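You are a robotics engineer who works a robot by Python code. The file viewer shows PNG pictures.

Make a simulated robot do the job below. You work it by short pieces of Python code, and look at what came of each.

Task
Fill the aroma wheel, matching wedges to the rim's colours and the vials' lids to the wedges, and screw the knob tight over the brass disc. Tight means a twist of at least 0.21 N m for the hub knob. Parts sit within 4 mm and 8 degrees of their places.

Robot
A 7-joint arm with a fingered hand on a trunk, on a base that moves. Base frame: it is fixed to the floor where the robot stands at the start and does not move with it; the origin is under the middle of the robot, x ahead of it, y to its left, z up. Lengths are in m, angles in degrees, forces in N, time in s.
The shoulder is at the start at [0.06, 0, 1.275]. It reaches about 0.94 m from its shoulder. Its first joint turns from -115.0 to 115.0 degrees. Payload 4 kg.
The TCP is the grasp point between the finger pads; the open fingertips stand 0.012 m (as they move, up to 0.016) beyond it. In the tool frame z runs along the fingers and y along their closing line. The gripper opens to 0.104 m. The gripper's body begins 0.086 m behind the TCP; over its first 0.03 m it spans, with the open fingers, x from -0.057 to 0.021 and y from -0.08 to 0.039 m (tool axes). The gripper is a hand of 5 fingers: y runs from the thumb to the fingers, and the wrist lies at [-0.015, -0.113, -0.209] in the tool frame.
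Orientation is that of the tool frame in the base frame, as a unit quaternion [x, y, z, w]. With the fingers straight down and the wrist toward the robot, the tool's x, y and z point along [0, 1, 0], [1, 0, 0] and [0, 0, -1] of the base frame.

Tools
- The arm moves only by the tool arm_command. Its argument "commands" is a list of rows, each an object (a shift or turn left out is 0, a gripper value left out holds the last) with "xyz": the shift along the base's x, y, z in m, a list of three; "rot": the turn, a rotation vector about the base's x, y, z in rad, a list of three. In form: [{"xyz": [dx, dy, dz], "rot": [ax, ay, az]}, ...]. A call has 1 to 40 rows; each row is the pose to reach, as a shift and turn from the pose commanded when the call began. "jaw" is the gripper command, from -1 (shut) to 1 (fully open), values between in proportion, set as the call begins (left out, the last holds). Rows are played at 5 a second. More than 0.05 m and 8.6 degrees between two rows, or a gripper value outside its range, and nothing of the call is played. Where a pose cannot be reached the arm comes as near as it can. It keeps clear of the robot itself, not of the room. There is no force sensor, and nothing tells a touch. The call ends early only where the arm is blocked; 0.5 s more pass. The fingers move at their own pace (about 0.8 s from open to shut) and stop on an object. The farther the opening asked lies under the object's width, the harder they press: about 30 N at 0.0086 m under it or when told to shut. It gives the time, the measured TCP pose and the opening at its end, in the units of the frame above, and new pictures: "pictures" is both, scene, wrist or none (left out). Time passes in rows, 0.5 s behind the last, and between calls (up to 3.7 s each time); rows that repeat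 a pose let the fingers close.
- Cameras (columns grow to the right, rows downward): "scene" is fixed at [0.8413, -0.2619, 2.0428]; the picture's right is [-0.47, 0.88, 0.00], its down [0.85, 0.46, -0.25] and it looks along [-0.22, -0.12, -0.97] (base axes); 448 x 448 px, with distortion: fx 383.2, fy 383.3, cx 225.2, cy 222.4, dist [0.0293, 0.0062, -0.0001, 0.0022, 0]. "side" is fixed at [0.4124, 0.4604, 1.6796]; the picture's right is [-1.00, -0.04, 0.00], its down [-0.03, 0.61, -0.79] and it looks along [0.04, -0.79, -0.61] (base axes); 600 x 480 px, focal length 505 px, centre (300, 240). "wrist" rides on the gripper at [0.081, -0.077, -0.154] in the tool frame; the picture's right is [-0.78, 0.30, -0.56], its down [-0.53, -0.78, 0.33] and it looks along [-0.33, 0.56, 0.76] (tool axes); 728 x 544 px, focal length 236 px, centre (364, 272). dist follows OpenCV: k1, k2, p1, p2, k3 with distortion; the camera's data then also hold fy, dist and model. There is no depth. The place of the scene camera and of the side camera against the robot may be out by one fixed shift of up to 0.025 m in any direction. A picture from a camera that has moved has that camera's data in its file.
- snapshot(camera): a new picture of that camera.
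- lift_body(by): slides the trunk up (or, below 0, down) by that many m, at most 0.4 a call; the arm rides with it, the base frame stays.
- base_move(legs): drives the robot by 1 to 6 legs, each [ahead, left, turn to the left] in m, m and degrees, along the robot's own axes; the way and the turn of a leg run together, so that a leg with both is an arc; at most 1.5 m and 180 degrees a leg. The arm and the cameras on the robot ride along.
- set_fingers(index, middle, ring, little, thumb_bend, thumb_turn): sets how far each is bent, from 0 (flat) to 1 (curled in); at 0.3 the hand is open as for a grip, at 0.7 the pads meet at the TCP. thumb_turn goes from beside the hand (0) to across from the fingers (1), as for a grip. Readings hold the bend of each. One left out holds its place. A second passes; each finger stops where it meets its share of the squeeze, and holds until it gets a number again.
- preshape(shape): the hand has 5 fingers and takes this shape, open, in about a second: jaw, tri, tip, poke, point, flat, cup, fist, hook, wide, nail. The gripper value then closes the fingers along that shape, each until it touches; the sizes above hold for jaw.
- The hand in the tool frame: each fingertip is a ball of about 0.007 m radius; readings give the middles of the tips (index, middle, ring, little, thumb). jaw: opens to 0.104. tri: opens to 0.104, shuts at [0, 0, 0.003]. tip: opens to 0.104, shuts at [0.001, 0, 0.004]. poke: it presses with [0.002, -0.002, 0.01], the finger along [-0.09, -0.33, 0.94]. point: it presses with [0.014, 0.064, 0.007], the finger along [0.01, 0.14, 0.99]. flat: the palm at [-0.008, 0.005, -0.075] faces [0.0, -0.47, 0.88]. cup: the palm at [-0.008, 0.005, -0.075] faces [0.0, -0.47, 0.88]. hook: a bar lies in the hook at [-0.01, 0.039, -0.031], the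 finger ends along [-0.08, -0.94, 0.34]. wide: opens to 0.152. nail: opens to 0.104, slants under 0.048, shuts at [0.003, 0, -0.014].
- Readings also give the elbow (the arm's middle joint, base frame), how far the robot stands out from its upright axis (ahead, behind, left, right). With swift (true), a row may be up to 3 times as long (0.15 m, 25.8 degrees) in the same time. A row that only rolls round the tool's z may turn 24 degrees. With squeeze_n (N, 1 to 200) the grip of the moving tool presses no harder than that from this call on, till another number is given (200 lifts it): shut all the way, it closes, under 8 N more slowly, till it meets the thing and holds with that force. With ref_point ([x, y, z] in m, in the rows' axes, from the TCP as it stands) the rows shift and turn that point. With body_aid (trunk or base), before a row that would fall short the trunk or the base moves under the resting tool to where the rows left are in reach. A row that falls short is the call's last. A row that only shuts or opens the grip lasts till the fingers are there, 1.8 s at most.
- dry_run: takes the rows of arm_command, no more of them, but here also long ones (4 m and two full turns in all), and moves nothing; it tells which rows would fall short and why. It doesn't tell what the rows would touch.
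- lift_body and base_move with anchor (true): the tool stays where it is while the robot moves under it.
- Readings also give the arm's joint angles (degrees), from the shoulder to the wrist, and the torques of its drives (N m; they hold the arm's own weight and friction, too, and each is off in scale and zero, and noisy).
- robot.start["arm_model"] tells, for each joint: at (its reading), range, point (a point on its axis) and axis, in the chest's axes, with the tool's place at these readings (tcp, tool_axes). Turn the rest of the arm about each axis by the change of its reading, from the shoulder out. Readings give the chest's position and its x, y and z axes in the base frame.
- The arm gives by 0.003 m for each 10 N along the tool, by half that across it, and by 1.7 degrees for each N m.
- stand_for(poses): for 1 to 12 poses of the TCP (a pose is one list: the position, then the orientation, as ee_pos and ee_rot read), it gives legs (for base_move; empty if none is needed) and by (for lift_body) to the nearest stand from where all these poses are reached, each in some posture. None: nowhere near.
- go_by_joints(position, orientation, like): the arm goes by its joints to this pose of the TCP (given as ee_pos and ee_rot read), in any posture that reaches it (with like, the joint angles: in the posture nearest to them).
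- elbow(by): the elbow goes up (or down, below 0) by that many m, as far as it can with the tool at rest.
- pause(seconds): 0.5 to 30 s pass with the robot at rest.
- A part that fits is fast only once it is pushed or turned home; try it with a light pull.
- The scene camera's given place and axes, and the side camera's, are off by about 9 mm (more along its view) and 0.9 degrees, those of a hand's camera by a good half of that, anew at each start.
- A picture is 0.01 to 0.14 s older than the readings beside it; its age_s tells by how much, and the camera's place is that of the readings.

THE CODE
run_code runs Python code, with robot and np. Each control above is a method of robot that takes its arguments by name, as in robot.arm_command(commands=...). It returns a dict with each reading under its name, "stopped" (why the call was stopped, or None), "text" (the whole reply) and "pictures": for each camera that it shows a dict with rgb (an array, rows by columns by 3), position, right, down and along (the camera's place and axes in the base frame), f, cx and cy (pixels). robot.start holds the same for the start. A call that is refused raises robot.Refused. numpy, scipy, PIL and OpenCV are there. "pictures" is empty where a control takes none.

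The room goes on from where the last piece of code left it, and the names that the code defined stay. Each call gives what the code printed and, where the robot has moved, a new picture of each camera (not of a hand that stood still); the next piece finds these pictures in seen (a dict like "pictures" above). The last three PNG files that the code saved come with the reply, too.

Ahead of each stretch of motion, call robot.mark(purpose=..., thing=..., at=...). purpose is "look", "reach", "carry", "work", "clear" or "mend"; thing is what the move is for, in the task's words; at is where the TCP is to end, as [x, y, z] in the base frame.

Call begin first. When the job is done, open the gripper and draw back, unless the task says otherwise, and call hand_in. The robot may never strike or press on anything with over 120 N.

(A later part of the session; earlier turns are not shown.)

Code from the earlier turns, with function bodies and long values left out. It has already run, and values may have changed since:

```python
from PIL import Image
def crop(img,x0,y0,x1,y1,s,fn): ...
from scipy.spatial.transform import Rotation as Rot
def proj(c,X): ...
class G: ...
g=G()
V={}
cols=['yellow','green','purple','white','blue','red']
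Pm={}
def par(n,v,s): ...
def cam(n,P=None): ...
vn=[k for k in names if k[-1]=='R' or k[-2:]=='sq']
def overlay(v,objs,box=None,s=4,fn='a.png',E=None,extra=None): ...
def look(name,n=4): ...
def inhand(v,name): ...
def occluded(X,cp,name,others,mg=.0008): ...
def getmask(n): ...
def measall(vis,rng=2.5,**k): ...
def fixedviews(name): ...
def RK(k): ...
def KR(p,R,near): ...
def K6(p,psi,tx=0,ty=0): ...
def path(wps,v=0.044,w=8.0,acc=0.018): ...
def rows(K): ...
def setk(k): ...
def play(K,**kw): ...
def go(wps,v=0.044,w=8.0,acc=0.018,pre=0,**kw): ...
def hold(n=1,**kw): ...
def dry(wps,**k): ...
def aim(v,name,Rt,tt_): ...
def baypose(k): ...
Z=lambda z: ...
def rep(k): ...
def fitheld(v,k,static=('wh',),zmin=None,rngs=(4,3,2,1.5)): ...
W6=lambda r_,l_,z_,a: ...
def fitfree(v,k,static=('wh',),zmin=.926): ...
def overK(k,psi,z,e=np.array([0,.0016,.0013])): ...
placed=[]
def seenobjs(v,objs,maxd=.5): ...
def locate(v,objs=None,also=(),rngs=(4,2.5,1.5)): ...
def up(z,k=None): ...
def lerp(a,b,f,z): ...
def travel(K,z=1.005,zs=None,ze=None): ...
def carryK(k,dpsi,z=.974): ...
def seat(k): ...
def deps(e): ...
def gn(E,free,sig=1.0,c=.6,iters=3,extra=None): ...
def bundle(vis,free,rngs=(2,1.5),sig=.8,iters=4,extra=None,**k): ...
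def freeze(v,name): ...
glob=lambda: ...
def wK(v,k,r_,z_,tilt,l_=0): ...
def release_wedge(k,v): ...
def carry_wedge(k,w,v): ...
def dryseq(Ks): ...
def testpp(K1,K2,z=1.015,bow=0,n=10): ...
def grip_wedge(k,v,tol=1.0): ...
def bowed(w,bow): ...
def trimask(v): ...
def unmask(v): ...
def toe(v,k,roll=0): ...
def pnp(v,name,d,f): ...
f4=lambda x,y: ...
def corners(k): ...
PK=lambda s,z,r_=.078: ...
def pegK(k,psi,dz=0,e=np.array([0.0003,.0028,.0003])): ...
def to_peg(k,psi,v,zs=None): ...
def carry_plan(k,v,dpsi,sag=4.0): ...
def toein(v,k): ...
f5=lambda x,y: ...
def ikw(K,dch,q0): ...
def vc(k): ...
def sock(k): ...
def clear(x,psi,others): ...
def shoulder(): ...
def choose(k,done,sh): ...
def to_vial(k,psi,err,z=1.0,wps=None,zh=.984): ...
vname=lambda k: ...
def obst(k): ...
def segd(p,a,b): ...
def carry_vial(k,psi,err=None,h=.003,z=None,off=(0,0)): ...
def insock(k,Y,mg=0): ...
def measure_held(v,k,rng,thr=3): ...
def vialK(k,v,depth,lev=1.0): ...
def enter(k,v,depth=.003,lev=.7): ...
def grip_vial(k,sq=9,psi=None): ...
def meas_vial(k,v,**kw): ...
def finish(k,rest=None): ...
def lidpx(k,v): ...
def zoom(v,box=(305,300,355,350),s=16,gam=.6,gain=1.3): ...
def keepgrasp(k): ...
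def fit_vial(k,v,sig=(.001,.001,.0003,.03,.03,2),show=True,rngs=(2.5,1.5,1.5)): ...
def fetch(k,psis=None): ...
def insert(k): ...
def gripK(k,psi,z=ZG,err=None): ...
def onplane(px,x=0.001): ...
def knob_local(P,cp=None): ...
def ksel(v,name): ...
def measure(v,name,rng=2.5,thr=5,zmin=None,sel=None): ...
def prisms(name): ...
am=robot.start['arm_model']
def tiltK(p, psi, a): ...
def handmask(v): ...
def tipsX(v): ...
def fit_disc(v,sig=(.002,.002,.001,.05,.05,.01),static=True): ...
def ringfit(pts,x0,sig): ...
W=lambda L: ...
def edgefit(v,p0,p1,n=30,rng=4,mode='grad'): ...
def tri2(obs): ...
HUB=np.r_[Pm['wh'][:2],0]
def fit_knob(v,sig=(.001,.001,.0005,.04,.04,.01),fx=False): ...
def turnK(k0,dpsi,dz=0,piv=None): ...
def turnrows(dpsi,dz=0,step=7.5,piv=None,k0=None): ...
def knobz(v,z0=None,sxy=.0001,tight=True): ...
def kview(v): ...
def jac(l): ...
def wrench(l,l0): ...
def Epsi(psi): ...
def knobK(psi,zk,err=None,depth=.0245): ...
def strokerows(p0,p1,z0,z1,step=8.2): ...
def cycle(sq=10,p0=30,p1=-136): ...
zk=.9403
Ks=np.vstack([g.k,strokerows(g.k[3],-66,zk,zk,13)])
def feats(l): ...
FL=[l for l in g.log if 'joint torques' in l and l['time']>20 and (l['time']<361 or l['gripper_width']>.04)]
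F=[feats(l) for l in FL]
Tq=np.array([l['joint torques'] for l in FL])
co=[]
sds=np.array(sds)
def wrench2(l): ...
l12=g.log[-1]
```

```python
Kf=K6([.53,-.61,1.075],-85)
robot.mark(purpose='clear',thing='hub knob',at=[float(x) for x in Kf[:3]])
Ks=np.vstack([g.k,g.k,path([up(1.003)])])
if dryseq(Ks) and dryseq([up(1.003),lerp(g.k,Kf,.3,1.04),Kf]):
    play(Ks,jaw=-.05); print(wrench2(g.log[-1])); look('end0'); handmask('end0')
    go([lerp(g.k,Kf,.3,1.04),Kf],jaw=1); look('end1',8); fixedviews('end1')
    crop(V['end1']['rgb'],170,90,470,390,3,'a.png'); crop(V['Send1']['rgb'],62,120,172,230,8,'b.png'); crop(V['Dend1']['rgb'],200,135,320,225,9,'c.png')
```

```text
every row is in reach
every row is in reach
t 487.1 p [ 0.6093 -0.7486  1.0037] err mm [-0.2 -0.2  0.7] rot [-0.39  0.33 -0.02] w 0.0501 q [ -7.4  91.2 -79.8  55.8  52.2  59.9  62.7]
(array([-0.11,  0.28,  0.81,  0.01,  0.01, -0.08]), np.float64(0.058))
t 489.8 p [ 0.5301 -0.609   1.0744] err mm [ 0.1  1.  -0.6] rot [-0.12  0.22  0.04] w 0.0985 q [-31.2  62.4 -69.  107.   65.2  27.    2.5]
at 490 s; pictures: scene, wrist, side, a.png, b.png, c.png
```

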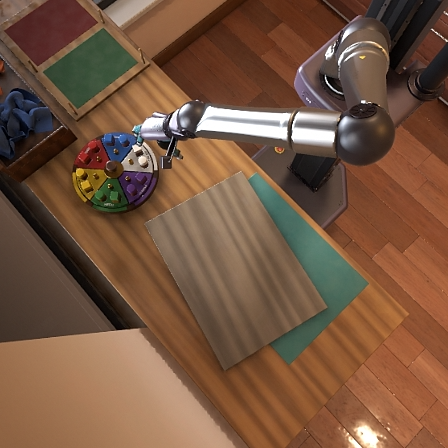

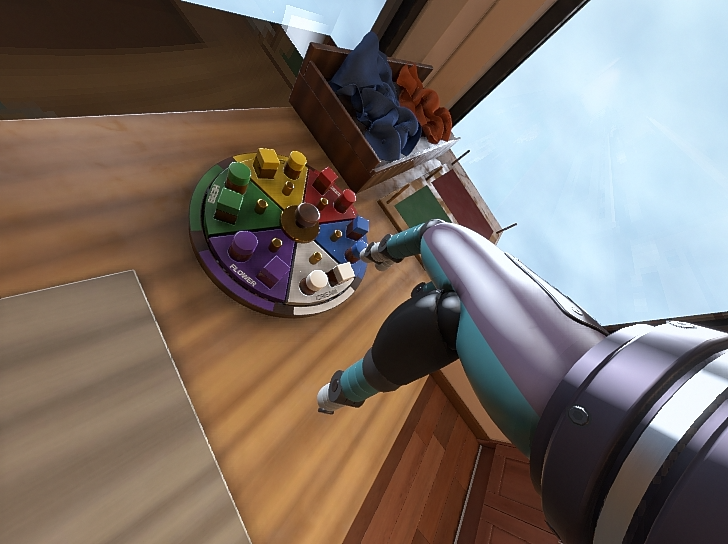

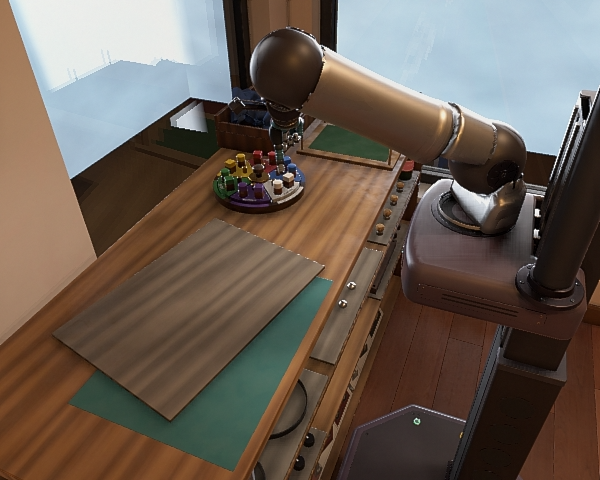

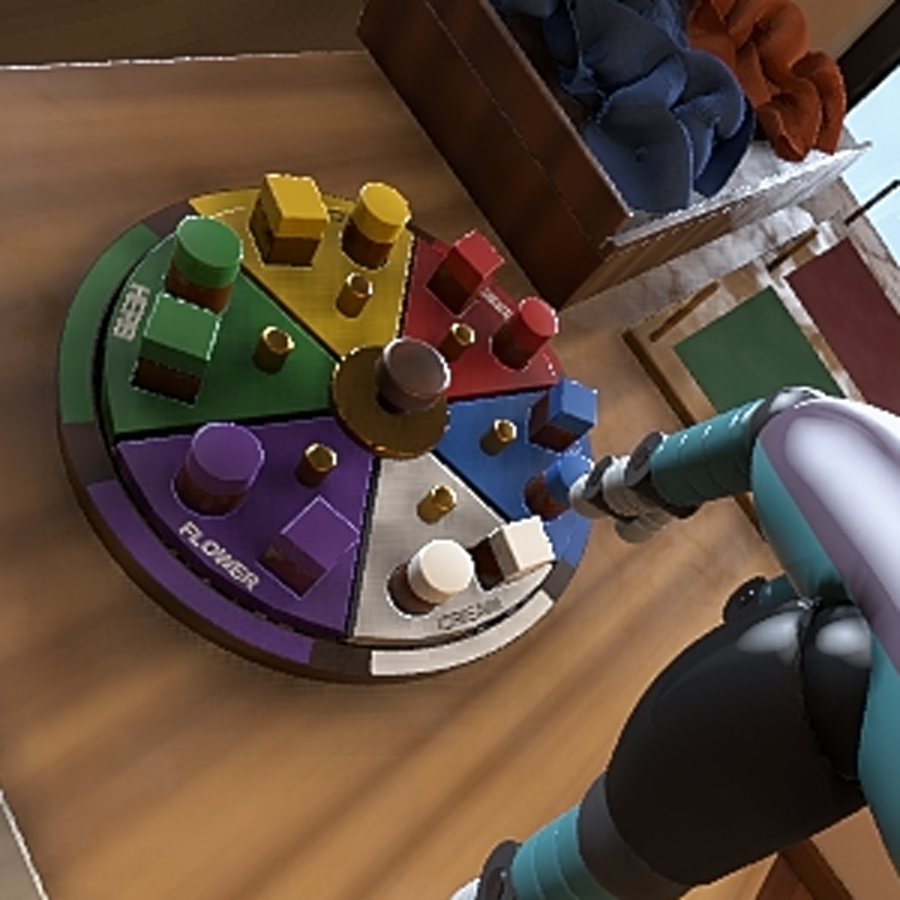

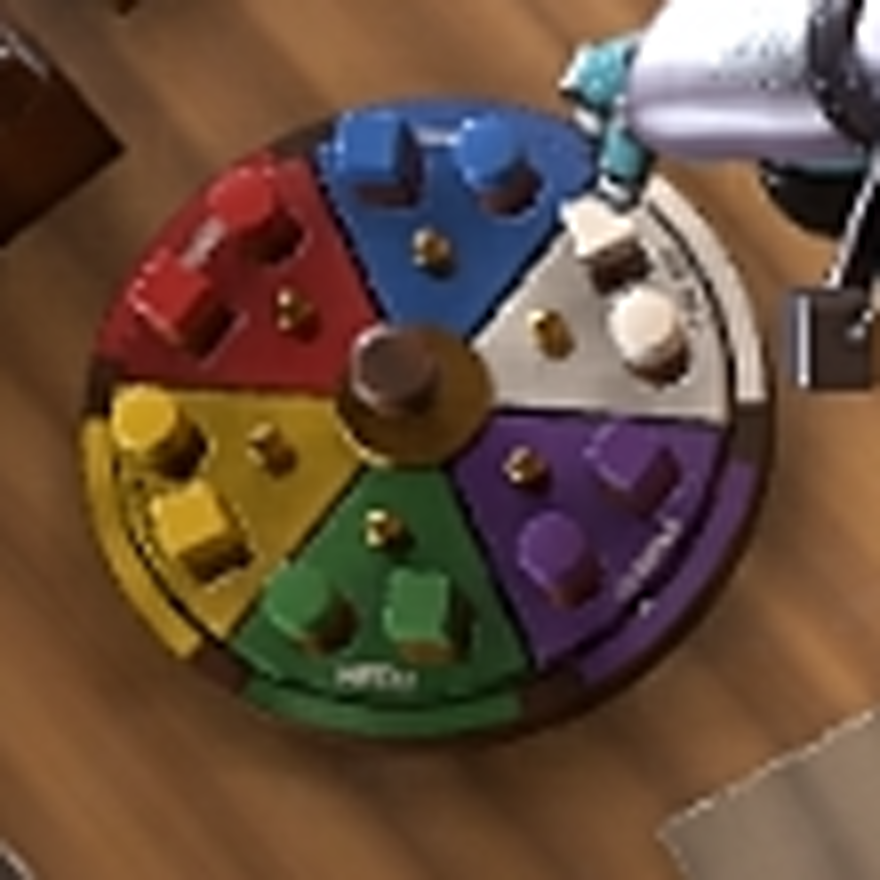

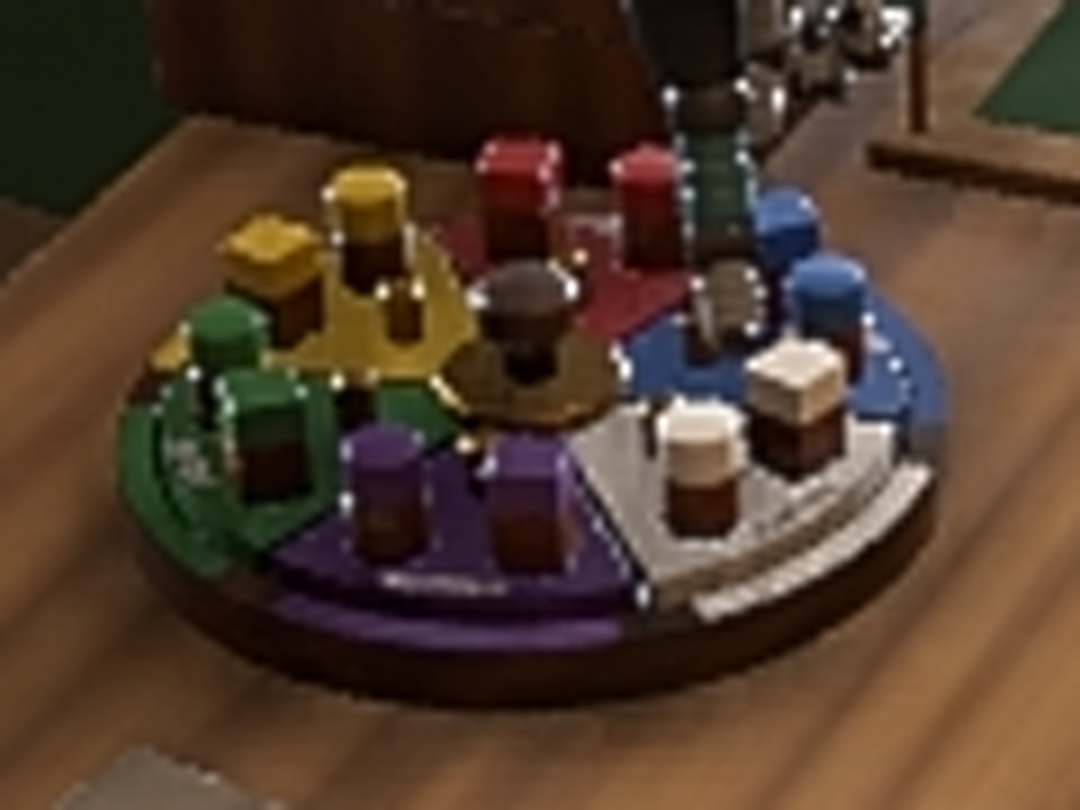

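```python
handmask('end1')
for v in ('end0','end1'):
    L=[o for o in placed if o[0]=='W']+['wh']; V[v]['occ']=['q_knob']+[o for o in placed if o[0]!='W']; bundle({v:L},['v_'+v],(4,2.5,1.5)); print(v,(Pm['v_'+v][:3]*1e3).round(1),np.degrees(Pm['v_'+v][3:]).round(2))
VV=['end0','end1','w1_knob','w10_knob','t8_knob','i_disc','Dend1','Send1']
for k in vn:
    x,a=sock(k); n='F_'+k; par(n,[x[0],x[1],Pm['zf'][0],0,0,a if k[-1]!='R' else 0],np.array([.001,.001,.004,.03,.03,3]))
    for rng in (3,2,1.5):
        E=[]
        for v in VV:
            cp=cam(v)['position']; oth=[o for o in placed if o!='P_'+k and o[0]=='P']+['q_knob']
            e=measure(v,n,rng,zmin=.936,sel=lambda X,F:~occluded(X,cp,n,oth))
            if e: E.append(e)
        sd=gn(E,[n],.8,.6,3)
    t=Pm[n]; print(k,'dxy',((t[:2]-x[:2])*1e3).round(1),'dz',round((t[2]-Pm['zf'][0])*1e3,1),'tilt',np.degrees(t[3:5]).round(1),'yaw',round(t[5]-a,1) if k[-1]!='R' else '',len(g.res))
for cname in cols:
    w=Pm['W_'+cname]; n='F_'+cname; par(n,[w[0],w[1],Pm['zf'][0],0,0,w[2]],np.array([.002,.002,.003,.03,.03,3]))
    for rng in (2.5,1.5):
        E=[]
        for v in VV[:6]:
            cp=cam(v)['position']; oth=[o for o in placed if o!='W_'+cname]+['q_knob']
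            e=measure(v,n,rng,zmin=.926,sel=lambda X,F:~occluded(X,cp,n,oth))
            if e: E.append(e)
        gn(E,[n],.8,.6,3)
    t=Pm[n]; d=t[:2]-HUB[:2]; print(cname,'r',round(np.linalg.norm(d)*1e3,1),'ang',round((np.degrees(np.arctan2(d[1],d[0]))-Pm['wh'][2])%360,1),'dz',round((t[2]-Pm['zf'][0])*1e3,1),'tilt',np.degrees(t[3:5]).round(1),'yaw',round((t[5]-Pm['wh'][2])%360,1))
par('F_disc',[*HUB[:2],.9325,0,0,0],np.array([.002,.002,.003,.03,.03,.01])); par('q_knob',[*HUB[:2],.941,0,0,0],np.array([.002,.002,.003,.03,.03,.01]))
for rng in (2.5,1.5):
    E=[]
    for v in ['end0','end1','w1_knob','w10_knob','r_disc','h_knob']:
        cp=cam(v)['position']; e=measure(v,'F_disc',rng,sel=lambda X,F:~occluded(X,cp,'F_disc',['q_knob']+[o for o in placed if o[0]=='P'],.002)&(np.linalg.norm(X[:,:2]-HUB[:2],axis=1)>.02)); E+=[e] if e else []
    E+=[e for e in (measure(v,'q_knob',rng) for v in ['end0','end1','Dend1']) if e]; gn(E,['F_disc','q_knob'],.8,.6,4)
for n in ('F_disc','q_knob'): print(n,((Pm[n][:3]-HUB)*1e3).round(1),np.degrees(Pm[n][3:5]).round(1))
print('disc top',Pm['F_disc'][2]+Pm['dd'][1])
q=proj(cam('end1'),HUB+[0,0,.948])[0].astype(int); b=(q[0]-30,q[1]-30,q[0]+30,q[1]+30); Image.fromarray(np.hstack([overlay('end1',['F_disc','q_knob'],b,12,None),zoom('end1',b,12)])).save('a.png')
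```

```text
n 624 med 0.247
end0 [-0.3 -0.7  1. ] [-0.06 -0.    0.14]
n 738 med 0.217
end1 [ 0.3 -1.8 -0.6] [-0.01  0.01  0.07]
redsq dxy [-0.2  0.1] dz 0.4 tilt [-0.3  0.9] yaw -1.1 235
purR dxy [-0.1 -0.6] dz 0.4 tilt [-0.2 -0.3] yaw  266
grnR dxy [0.1 0.5] dz 0.3 tilt [ 0.7 -0.5] yaw  221
whR dxy [-0.4  0.8] dz 0.3 tilt [0.9 1.1] yaw  266
bluR dxy [0.  0.3] dz 0.3 tilt [ 0.4 -0.2] yaw  185
blusq dxy [-0.3 -0.3] dz 0.2 tilt [0.3 0.4] yaw -0.2 169
yelsq dxy [0. 0.] dz 0.2 tilt [-0.3 -0.4] yaw 1.5 281
grnsq dxy [-0.1 -0.2] dz 0.3 tilt [0.4 0.1] yaw -0.4 293
redR dxy [-0.3  0.2] dz 0.2 tilt [-0.2  1. ] yaw  221
pursq dxy [-0.6  0.1] dz 0.7 tilt [ 0.1 -0.1] yaw -0.7 316
yelR dxy [0.4 0.7] dz 0.2 tilt [0.2 0.5] yaw  275
whsq dxy [-0.8  0.4] dz -0.1 tilt [0.4 0.2] yaw -0.5 228
yellow r 55.4 ang 359.6 dz 0.1 tilt [-0.3  0.4] yaw 0.0
green r 55.7 ang 59.1 dz -0.1 tilt [-0.1 -0. ] yaw 60.0
purple r 55.5 ang 119.7 dz -0.3 tilt [-0.1  0.2] yaw 120.1
white r 55.7 ang 180.0 dz -0.1 tilt [-0.3  0.4] yaw 180.1
blue r 56.0 ang 240.2 dz -0.2 tilt [-0.3  0. ] yaw 240.8
red r 54.3 ang 299.9 dz -0.1 tilt [0.1 0.4] yaw 300.0
F_disc [ -0.3  -0.4 932.3] [-0.5  1.6]
q_knob [ -0.2   0.  942.2] [-1.2  0.9]
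disc top 0.9396885257121894
at 490 s; pictures: a.png
```

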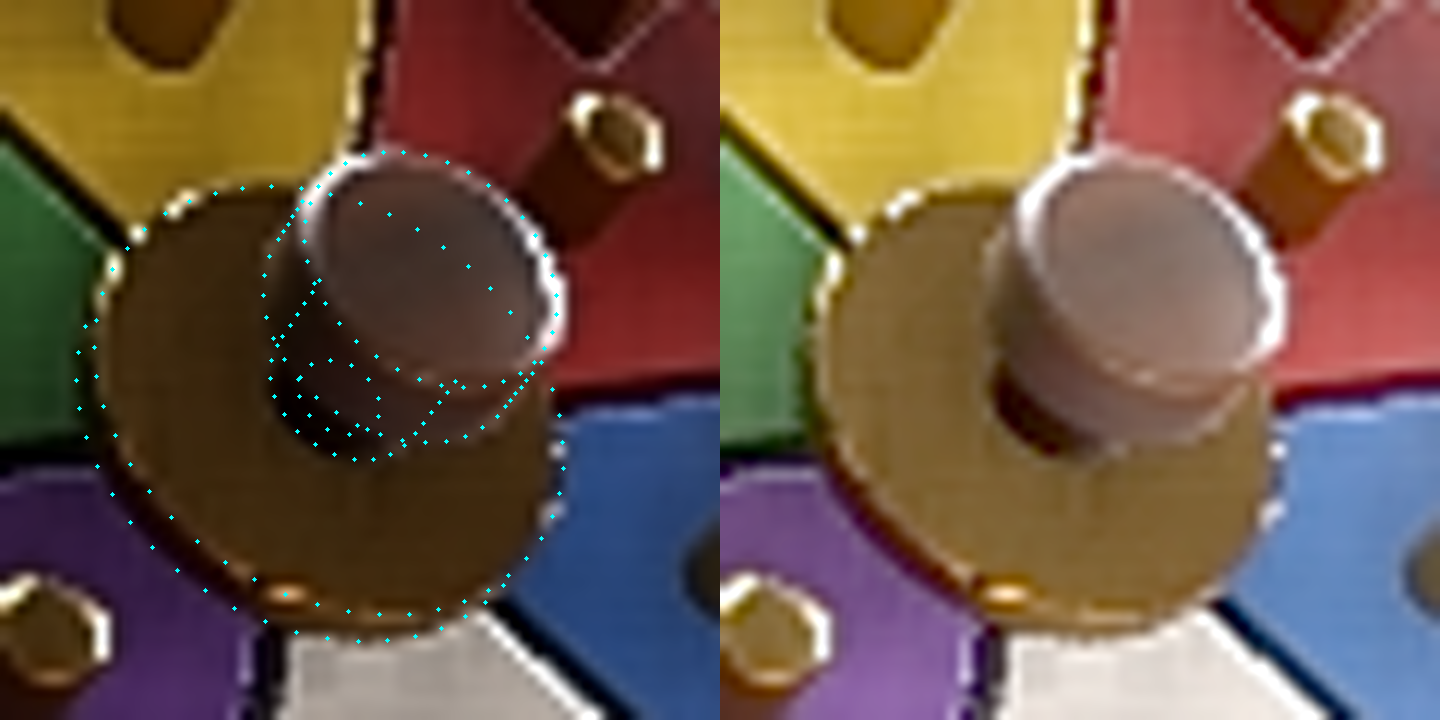

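Request:
hand_in()

```text
Handed in.
```

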